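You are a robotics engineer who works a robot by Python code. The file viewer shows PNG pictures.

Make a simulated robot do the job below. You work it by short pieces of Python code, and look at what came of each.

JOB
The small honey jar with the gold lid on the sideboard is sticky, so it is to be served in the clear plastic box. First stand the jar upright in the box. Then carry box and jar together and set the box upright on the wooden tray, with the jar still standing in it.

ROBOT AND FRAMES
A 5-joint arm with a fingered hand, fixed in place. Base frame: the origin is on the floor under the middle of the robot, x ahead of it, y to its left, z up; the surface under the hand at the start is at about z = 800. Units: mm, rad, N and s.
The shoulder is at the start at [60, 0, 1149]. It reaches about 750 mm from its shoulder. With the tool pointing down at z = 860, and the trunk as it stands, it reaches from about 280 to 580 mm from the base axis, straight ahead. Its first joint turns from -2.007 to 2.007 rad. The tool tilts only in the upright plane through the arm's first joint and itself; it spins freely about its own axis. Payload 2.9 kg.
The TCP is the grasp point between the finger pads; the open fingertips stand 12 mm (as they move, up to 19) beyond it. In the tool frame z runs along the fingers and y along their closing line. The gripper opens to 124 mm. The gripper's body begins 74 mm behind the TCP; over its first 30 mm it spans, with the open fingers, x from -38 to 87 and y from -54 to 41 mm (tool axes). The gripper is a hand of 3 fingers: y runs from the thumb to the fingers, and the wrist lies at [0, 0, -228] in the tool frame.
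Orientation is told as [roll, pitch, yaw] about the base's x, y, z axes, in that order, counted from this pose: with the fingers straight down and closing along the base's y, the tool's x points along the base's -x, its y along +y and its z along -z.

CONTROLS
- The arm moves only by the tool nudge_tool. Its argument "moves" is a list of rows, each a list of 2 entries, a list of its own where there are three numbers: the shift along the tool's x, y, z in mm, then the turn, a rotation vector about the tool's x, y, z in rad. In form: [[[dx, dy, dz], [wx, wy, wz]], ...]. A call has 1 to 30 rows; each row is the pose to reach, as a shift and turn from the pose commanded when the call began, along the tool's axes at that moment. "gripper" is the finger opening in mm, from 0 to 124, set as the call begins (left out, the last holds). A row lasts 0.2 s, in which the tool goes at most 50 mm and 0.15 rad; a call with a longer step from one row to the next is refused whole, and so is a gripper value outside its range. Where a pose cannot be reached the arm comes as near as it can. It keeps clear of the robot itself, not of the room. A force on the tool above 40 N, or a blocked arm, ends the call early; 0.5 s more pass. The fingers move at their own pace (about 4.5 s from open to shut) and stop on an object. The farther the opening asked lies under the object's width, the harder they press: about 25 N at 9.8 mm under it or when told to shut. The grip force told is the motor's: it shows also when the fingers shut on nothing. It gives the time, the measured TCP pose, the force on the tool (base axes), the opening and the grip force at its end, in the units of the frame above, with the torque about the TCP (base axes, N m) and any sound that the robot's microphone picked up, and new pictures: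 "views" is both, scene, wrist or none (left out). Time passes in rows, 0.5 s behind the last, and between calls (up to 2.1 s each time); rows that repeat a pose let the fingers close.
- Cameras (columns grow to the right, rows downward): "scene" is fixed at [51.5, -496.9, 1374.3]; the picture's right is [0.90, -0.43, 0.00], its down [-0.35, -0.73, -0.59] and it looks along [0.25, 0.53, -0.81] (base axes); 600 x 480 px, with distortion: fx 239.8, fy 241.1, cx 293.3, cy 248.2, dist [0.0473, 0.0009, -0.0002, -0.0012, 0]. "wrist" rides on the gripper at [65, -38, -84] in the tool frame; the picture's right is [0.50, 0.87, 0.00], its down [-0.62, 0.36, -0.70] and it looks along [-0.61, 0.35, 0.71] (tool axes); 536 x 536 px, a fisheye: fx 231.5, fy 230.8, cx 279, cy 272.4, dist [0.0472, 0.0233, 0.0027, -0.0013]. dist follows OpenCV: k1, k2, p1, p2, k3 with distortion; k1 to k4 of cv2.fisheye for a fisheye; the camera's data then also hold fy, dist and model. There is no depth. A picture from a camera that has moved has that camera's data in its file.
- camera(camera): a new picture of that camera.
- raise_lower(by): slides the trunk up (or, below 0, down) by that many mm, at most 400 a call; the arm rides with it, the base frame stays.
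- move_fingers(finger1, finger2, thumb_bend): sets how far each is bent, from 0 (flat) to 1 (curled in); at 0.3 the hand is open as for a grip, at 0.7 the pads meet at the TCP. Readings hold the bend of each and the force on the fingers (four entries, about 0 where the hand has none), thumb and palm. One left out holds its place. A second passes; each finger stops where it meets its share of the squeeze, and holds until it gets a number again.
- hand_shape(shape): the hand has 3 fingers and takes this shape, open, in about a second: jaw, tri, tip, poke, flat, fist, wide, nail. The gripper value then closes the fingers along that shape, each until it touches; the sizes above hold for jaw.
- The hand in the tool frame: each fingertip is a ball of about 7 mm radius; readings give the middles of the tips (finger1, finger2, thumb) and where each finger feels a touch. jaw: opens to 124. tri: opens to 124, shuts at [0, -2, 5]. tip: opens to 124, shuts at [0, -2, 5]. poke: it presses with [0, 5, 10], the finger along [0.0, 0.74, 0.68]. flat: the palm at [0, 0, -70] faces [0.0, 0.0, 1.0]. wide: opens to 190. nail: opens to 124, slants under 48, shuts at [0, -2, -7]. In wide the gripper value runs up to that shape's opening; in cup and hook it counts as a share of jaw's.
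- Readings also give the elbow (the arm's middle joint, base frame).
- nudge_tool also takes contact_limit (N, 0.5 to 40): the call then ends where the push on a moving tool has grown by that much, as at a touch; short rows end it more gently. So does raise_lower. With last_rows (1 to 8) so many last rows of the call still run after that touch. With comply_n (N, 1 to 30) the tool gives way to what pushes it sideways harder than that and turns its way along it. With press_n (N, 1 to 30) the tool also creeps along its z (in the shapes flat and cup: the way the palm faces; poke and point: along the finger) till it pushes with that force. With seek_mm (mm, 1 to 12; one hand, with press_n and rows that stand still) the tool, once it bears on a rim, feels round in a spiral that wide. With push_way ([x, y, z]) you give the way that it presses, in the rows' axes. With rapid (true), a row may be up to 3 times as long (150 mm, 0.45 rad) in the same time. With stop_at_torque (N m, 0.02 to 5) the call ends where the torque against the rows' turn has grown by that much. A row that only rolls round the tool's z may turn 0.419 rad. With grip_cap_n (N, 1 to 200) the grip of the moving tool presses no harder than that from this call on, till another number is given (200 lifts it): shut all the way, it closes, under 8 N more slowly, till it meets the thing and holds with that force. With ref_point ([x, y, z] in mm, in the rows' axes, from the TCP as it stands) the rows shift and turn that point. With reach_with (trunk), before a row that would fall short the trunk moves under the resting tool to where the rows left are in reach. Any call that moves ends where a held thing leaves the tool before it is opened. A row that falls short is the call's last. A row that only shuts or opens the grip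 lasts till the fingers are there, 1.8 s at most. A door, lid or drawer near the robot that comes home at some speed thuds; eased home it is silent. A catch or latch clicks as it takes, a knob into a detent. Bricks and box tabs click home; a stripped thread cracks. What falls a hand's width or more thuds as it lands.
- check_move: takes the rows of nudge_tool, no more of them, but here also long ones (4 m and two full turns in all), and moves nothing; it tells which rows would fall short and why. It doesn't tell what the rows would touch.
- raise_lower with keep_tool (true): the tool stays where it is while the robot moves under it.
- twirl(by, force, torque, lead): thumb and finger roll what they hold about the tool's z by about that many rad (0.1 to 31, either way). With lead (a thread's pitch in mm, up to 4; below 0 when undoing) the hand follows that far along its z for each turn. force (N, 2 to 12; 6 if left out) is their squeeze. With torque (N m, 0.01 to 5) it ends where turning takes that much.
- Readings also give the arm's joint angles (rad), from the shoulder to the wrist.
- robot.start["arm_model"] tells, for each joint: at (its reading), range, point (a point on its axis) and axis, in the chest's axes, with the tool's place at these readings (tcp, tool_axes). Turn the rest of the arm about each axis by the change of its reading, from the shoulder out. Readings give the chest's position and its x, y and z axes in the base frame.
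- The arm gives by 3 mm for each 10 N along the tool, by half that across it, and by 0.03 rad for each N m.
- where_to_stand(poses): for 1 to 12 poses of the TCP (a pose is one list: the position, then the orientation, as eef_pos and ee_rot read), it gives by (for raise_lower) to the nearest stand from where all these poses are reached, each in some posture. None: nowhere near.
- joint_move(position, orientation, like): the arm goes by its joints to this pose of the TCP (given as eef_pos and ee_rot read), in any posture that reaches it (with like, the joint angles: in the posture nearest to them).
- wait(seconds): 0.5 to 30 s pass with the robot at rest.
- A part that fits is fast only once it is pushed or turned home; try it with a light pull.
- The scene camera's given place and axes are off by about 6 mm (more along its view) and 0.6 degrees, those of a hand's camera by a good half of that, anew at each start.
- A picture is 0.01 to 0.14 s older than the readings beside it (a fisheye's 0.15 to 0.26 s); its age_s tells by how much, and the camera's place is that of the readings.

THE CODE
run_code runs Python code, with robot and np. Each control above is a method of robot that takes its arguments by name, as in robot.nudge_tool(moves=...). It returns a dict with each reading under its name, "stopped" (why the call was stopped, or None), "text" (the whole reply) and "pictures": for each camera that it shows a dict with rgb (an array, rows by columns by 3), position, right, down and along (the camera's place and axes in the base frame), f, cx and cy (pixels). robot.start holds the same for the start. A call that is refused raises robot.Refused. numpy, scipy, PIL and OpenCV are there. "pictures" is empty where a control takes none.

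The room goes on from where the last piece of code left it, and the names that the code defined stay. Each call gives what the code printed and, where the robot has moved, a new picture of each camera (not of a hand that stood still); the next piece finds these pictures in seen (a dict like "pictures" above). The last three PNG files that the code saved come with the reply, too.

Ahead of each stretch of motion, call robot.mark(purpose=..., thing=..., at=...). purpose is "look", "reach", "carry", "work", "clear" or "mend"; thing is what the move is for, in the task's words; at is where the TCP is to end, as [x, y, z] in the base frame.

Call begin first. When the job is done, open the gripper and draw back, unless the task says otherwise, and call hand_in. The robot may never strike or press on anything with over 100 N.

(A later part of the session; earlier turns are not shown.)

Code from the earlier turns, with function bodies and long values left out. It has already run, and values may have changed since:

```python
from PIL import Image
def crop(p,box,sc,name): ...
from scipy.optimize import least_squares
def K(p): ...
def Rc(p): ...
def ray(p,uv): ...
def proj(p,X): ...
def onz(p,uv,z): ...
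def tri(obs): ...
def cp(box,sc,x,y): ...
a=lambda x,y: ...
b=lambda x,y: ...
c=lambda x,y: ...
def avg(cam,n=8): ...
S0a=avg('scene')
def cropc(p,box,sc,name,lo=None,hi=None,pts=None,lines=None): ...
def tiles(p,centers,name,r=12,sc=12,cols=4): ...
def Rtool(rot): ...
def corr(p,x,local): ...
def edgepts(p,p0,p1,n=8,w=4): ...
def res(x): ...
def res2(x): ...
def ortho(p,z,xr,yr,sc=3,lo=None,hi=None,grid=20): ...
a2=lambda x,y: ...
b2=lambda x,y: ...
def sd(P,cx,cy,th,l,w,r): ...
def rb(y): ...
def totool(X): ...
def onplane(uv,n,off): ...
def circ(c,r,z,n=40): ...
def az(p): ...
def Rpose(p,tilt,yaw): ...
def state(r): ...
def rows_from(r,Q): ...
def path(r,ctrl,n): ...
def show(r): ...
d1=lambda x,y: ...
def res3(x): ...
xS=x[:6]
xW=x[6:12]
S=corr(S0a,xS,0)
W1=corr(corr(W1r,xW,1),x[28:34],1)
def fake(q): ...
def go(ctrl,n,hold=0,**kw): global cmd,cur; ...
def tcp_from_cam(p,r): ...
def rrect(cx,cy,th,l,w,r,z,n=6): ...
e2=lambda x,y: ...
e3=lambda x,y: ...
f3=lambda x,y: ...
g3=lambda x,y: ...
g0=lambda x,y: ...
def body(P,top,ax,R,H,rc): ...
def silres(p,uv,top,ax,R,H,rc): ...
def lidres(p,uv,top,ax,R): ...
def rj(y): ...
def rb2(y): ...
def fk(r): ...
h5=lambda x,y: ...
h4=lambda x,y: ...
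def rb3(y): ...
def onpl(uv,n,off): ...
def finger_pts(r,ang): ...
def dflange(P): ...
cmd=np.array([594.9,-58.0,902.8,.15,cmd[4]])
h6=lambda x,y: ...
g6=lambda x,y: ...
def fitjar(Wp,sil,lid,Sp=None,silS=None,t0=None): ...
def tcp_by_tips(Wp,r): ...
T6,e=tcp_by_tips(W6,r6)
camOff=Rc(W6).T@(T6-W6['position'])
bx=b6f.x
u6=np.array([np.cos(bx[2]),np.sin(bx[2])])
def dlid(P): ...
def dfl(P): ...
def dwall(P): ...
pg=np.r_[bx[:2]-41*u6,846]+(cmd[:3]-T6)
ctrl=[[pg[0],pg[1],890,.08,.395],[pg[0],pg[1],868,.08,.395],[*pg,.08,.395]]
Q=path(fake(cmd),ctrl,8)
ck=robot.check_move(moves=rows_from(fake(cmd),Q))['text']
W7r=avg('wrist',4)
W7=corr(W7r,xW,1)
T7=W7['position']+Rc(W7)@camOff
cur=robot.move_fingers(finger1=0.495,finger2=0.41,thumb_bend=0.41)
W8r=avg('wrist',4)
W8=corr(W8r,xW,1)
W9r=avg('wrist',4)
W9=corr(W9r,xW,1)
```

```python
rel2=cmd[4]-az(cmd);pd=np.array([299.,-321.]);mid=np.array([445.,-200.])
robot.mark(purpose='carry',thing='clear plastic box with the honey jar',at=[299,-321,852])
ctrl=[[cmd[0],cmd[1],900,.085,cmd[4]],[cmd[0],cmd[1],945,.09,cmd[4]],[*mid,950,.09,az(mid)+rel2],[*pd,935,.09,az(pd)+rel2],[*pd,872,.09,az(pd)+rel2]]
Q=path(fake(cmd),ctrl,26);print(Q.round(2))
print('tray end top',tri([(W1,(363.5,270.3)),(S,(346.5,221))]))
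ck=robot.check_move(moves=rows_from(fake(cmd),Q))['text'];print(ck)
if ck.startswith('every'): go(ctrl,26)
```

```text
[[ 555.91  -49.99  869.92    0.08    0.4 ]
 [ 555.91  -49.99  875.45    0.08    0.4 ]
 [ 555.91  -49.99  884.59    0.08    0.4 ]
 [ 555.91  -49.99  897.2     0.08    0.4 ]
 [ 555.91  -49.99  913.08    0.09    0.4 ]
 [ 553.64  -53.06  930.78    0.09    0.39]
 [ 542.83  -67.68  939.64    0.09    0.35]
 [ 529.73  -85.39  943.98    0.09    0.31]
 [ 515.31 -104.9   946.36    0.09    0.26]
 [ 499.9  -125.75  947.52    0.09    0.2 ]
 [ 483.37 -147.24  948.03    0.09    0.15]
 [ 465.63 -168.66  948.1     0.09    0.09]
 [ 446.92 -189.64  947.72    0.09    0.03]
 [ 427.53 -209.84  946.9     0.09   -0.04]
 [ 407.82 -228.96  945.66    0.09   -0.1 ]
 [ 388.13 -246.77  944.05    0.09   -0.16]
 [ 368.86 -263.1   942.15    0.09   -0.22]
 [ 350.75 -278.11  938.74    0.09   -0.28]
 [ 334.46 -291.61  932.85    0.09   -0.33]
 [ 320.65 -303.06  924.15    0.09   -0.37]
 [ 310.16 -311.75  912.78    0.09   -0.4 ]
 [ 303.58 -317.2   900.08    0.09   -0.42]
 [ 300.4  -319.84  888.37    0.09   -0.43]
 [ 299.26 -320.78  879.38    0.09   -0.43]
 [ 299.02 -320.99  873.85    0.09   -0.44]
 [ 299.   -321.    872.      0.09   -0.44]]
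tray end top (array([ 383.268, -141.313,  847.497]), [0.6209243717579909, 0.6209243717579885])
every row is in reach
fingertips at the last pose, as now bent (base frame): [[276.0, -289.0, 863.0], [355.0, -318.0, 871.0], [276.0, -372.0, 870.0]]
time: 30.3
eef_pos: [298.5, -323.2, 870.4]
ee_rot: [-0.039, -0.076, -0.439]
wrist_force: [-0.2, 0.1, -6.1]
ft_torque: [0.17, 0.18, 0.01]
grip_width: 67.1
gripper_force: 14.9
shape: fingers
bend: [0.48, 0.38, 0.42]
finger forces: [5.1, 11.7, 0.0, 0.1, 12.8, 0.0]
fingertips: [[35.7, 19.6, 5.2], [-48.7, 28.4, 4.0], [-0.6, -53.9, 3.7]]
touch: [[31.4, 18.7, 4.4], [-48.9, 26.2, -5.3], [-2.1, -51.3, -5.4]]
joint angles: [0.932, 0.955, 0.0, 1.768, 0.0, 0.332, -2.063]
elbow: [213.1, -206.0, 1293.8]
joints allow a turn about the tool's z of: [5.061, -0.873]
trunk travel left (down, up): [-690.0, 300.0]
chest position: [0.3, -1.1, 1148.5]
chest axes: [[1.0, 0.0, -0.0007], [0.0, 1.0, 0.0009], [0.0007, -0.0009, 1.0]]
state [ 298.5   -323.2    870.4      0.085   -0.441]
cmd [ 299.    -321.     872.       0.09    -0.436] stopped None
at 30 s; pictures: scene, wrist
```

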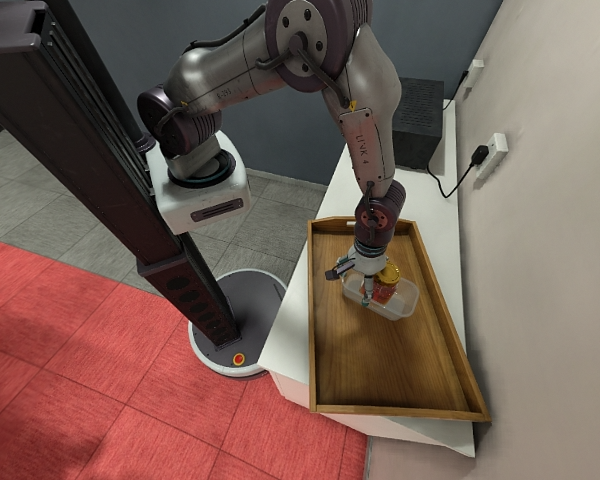

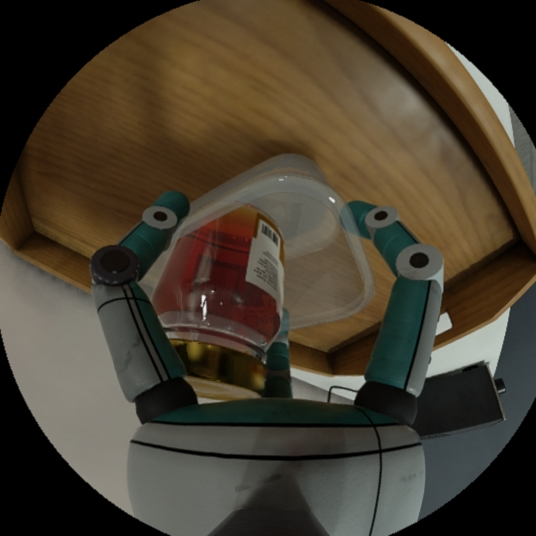

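```python
f=fake(cmd);Q=np.array([[cmd[0],cmd[1],z,.088,cmd[4]] for z in (868,864,860.5,857.5,855.5,853.5,852,850.5,849,847.5,846)])
cur=robot.nudge_tool(moves=rows_from(f,Q),contact_limit=7);show(cur);print(fk(cur))
```

```text
time: 32.3
eef_pos: [298.9, -323.5, 856.7]
ee_rot: [-0.044, -0.079, -0.438]
wrist_force: [-0.4, 1.7, -3.3]
ft_torque: [0.01, 0.16, -0.02]
grip_width: 66.4
gripper_force: 14.8
shape: fingers
bend: [0.48, 0.38, 0.42]
finger forces: [5.3, 12.2, 0.0, 0.0, 12.9, 0.0]
fingertips: [[35.7, 19.6, 5.2], [-48.7, 28.4, 4.0], [0.0, -52.9, 3.2]]
touch: [[30.9, 18.2, 5.0], [-49.1, 25.8, -4.9], [-2.5, -50.8, -5.5]]
joint angles: [0.935, 0.995, 0.0, 1.759, 0.0, 0.297, -2.066]
elbow: [215.2, -213.9, 1280.8]
joints allow a turn about the tool's z of: [5.061, -0.873]
trunk travel left (down, up): [-690.0, 300.0]
chest position: [0.1, -0.6, 1148.4]
chest axes: [[1.0, 0.0, -0.0005], [0.0, 1.0, 0.0005], [0.0005, -0.0005, 1.0]]
stopped in row 8: the force on the tool changed by as much as was asked; the commanded pose now lies on the row's line, as far along as the tool got
state [ 298.9  -323.5   856.7     0.09   -0.44]
[ 297.752 -323.263  856.315]
at 32 s; pictures: scene, wrist
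```

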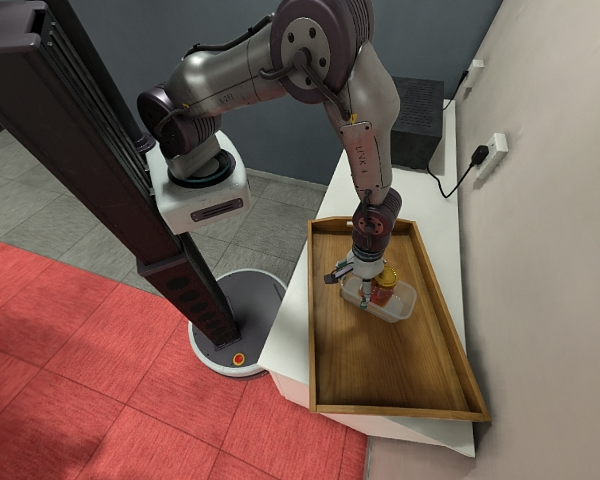

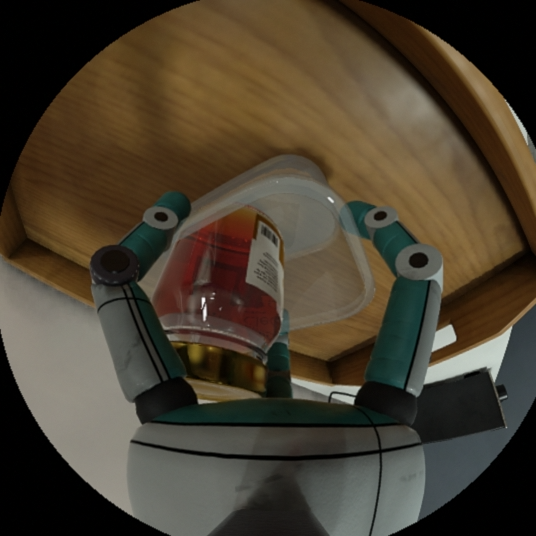

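```python
cmd=np.array([299,-321,856.8,.088,cmd[4]])
go([[299,-321,855.2,.088,cmd[4]]],1)
robot.mark(purpose='clear',thing='clear plastic box',at=[285,-300,1010])
cur=robot.move_fingers(finger1=0.3,finger2=0.28,thumb_bend=0.28);show(cur)
```

```text
time: 32.8
eef_pos: [299.1, -323.3, 856.2]
ee_rot: [-0.044, -0.081, -0.438]
wrist_force: [0.5, 0.6, 0.1]
ft_torque: [-0.02, 0.18, 0.02]
grip_width: 66.5
gripper_force: 15.4
shape: fingers
bend: [0.48, 0.38, 0.42]
finger forces: [5.0, 12.3, 0.0, 0.1, 12.9, 0.0]
fingertips: [[35.7, 19.6, 5.2], [-48.7, 28.4, 4.0], [0.0, -52.9, 3.2]]
touch: [[31.2, 17.2, 4.6], [-48.6, 26.0, -5.1], [-1.6, -50.9, -5.7]]
joint angles: [0.934, 0.997, 0.0, 1.759, 0.0, 0.295, -2.066]
elbow: [215.2, -213.9, 1280.8]
joints allow a turn about the tool's z of: [5.061, -0.873]
trunk travel left (down, up): [-690.0, 300.0]
chest position: [-0.0, -0.7, 1148.4]
chest axes: [[1.0, 0.0, -0.0004], [0.0, 1.0, 0.0003], [0.0004, -0.0003, 1.0]]
state [ 299.1   -323.3    856.2      0.092   -0.44 ]
cmd [ 299.    -321.     855.2      0.088   -0.436] stopped None
time: 34.0
eef_pos: [299.0, -321.5, 854.2]
ee_rot: [-0.044, -0.084, -0.437]
wrist_force: [-0.1, -0.5, 0.0]
mean force: [0.43, 0.53, 1.13]
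ft_torque: [0.02, -0.02, -0.01]
grip_width: 102.0
gripper_force: 0.0
shape: fingers
bend: [0.34, 0.21, 0.32]
finger forces: [0.1, 0.2, 0.0, 0.1, 0.0, 0.0]
fingertips: [[54.6, 30.9, 5.6], [-66.2, 39.4, 1.0], [0.0, -72.2, 3.1]]
joint angles: [0.932, 0.998, 0.0, 1.765, 0.0, 0.281, -2.065]
elbow: [216.9, -211.8, 1278.6]
trunk travel left (down, up): [-690.0, 300.0]
chest position: [-0.2, -0.7, 1148.4]
chest axes: [[1.0, 0.0, -0.0002], [0.0, 1.0, 0.0004], [0.0002, -0.0004, 1.0]]
state [ 299.    -321.5    854.2      0.095   -0.439]
at 34 s; pictures: scene, wrist
```

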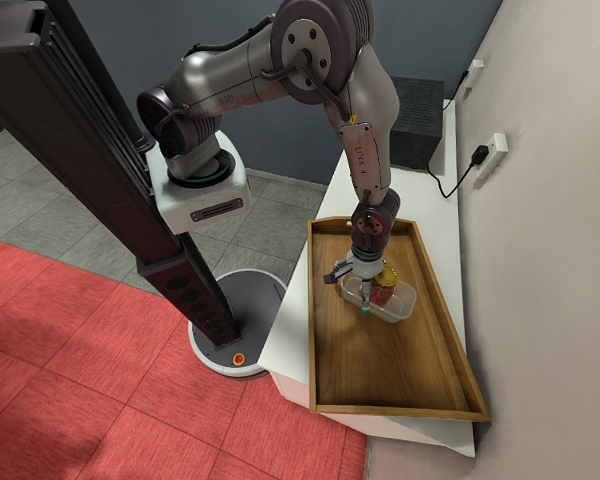

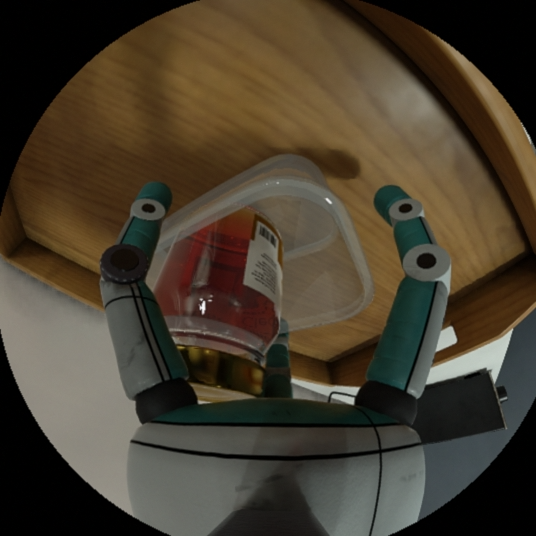

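```python
robot.mark(purpose='clear',thing='clear plastic box',at=[299,-321,1010])
ctrl=[[299,-321,1010,.088,cmd[4]]]
go(ctrl,9)
WA=corr(avg('wrist',8),xW,1);SA=corr(avg('scene',8),xS,0)
cropc(WA,(160,100,350,270),6,'a.png',0,200)
cropc(SA,(330,245,430,335),11,'b.png',0,200)
```

```text
time: 36.2
eef_pos: [298.9, -321.4, 1008.7]
ee_rot: [-0.046, -0.083, -0.439]
wrist_force: [-0.1, -0.1, 0.7]
ft_torque: [0.0, 0.03, 0.0]
grip_width: 105.7
gripper_force: 0.0
shape: fingers
bend: [0.3, 0.28, 0.3]
finger forces: [0.1, 0.1, 0.0, 0.0, 0.0, 0.0]
fingertips: [[60.5, 33.9, 5.1], [-61.0, 34.9, 3.8], [0.6, -71.0, 3.6]]
joint angles: [0.932, 0.606, 0.0, 1.744, 0.0, 0.698, -2.063]
elbow: [178.6, -155.9, 1370.7]
joints allow a turn about the tool's z of: [5.061, -0.873]
trunk travel left (down, up): [-690.0, 300.0]
chest position: [-0.3, -0.5, 1148.4]
chest axes: [[1.0, 0.0, -0.0001], [0.0, 1.0, 0.0002], [0.0001, -0.0002, 1.0]]
state [ 298.9   -321.4   1008.7      0.095   -0.441]
cmd [ 299.    -321.    1010.       0.088   -0.436] stopped None
at 36 s; pictures: scene, wrist, a.png, b.png
```

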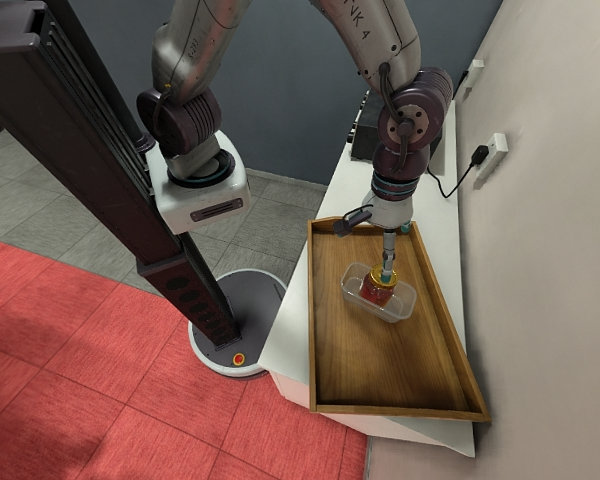

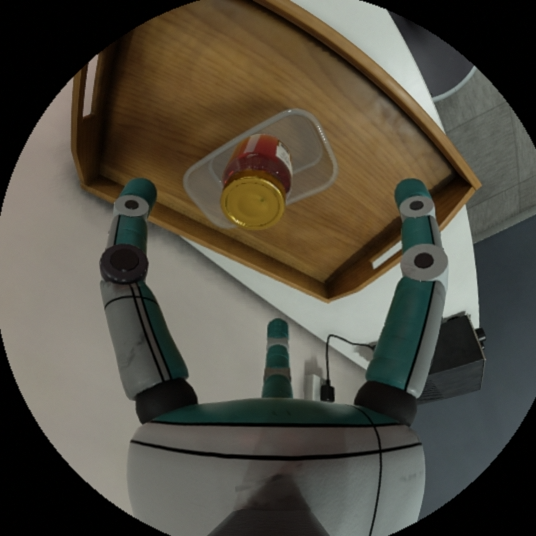

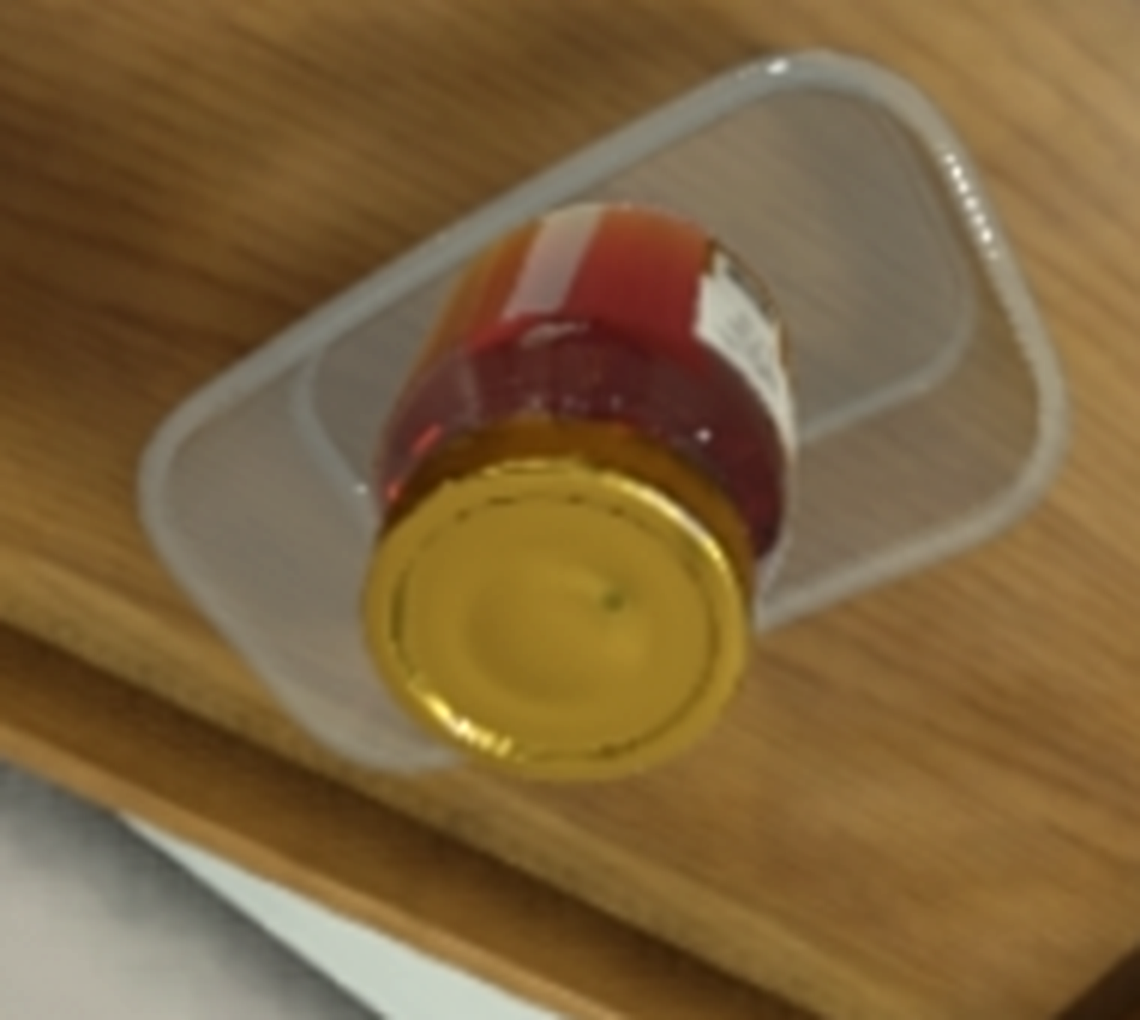

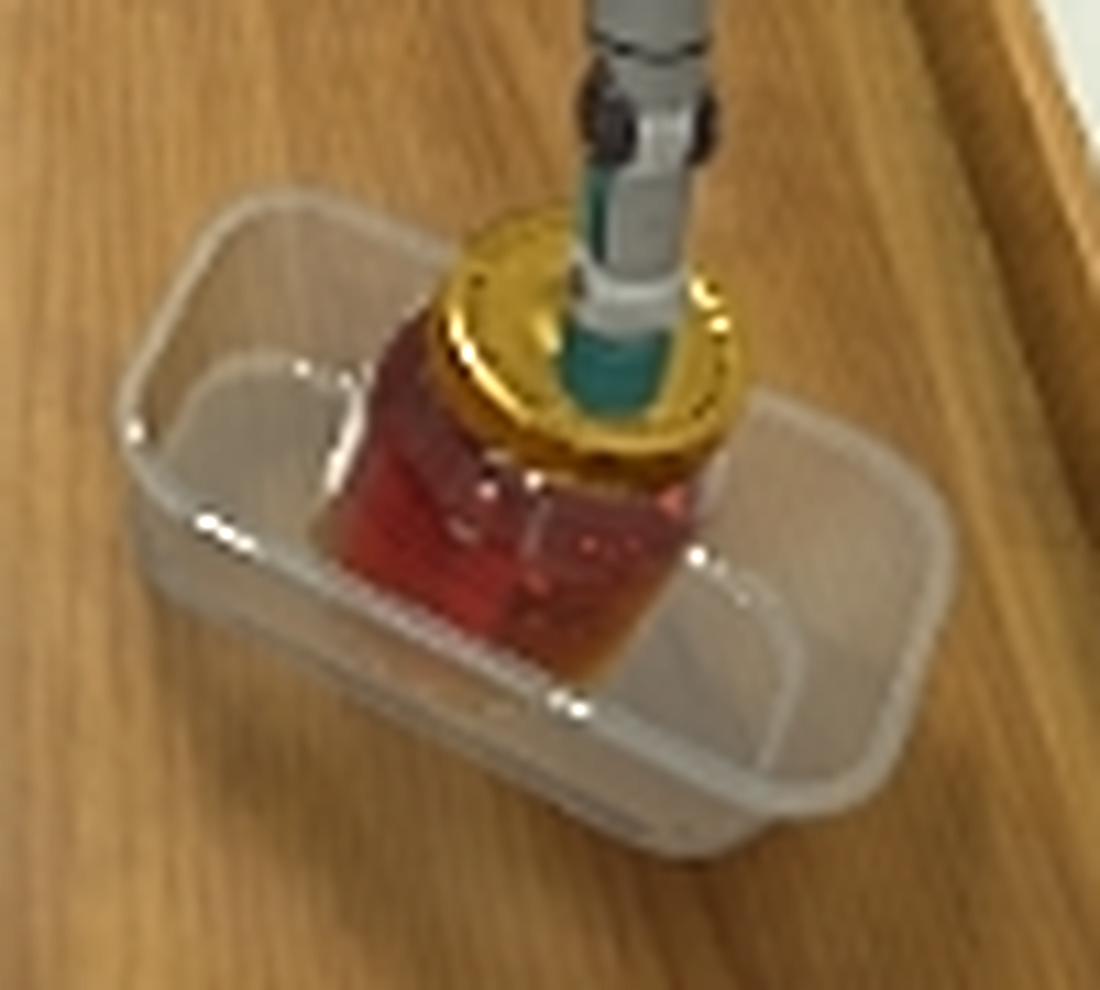

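```python
hA=lambda x,y:cp((160,100),6,x,y);gA=lambda x,y:cp((330,245),11,x,y)
silA=[hA(*q) for q in [(372,480),(400,390),(440,310),(540,214),(610,201),(690,222),(750,268),(785,335),(797,420),(797,510)]]
lidA=[hA(*q) for q in [(363,610),(390,690),(460,755),(570,783),(670,760),(730,700),(750,620),(550,456),(440,485),(660,486)]]
silSA=[gA(*q) for q in [(375,365),(340,440),(307,535),(370,665),(480,712),(620,655),(690,555),(722,490)]]
jA=fitjar(WA,silA,lidA,SA,silSA,[330,-350,913]);print('lean deg',np.degrees(np.hypot(*jA[3:5])))
rimA=[hA(*q) for q in [(138,490),(175,410),(300,320),(500,200),(700,85),(820,50),(920,95),(990,220),(1050,355),(1068,440),(1020,525),(850,602),(400,772),(310,725),(200,608)]]
bA=least_squares(lambda y:sd(onz(WA,rimA,y[3]),*y[:3],*bx[3:6]),[325,-355,-.95,862]);print(bA.x,bA.fun.round(1))
d=np.abs(SA['rgb'].astype(int)-S0a['rgb']).max(2);Image.fromarray(np.clip(d*4,0,255).astype(np.uint8)).resize((1200,960)).save('a.png')
```

```text
[ 327.334 -348.256  917.69     0.039    0.051   -0.205   -1.14    -0.413] [-0.7  0.4  0.5  0.1  0.1 -0.3 -0.3 -0.1  0.9  0.3  0.  -0.3  0.1  0.2
  0.1 -0.6 -0.5  0.1 -0.2  0.1 -0.  -0.2 -0.1 -0.2 -0.   0.1  0.1 -0.
  0.   0.2 -0.2]
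lean deg 3.685694091467424
[ 325.49  -353.834   -0.982  864.366] [ 0.3 -0.3  0.3 -0.4  0.   0.3  0.  -0.2 -0.1  0.   0.1  0.4 -0.4 -0.9
  0.9]
at 36 s; pictures: a.png
```

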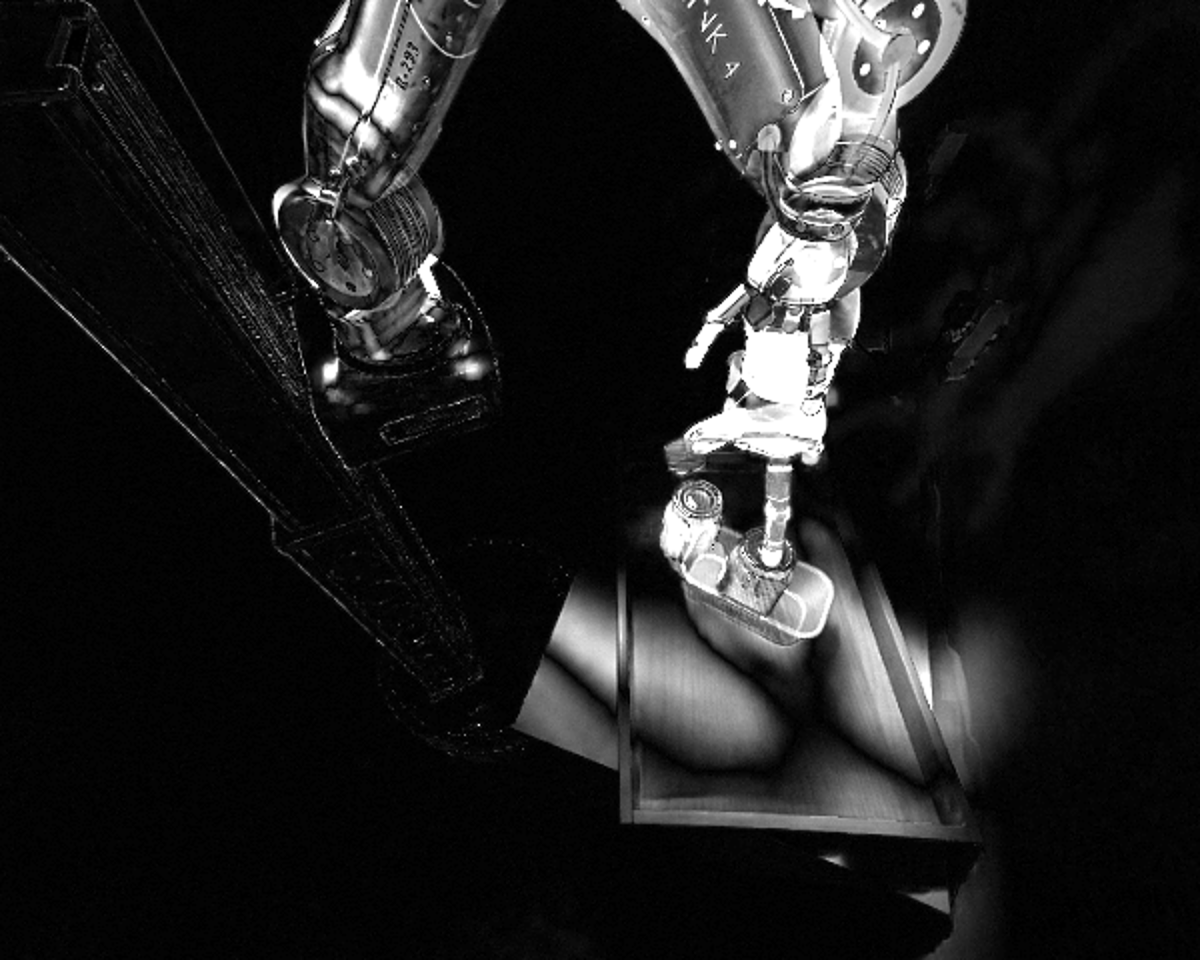

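Request:
hand_in()

```text
Handed in.
```

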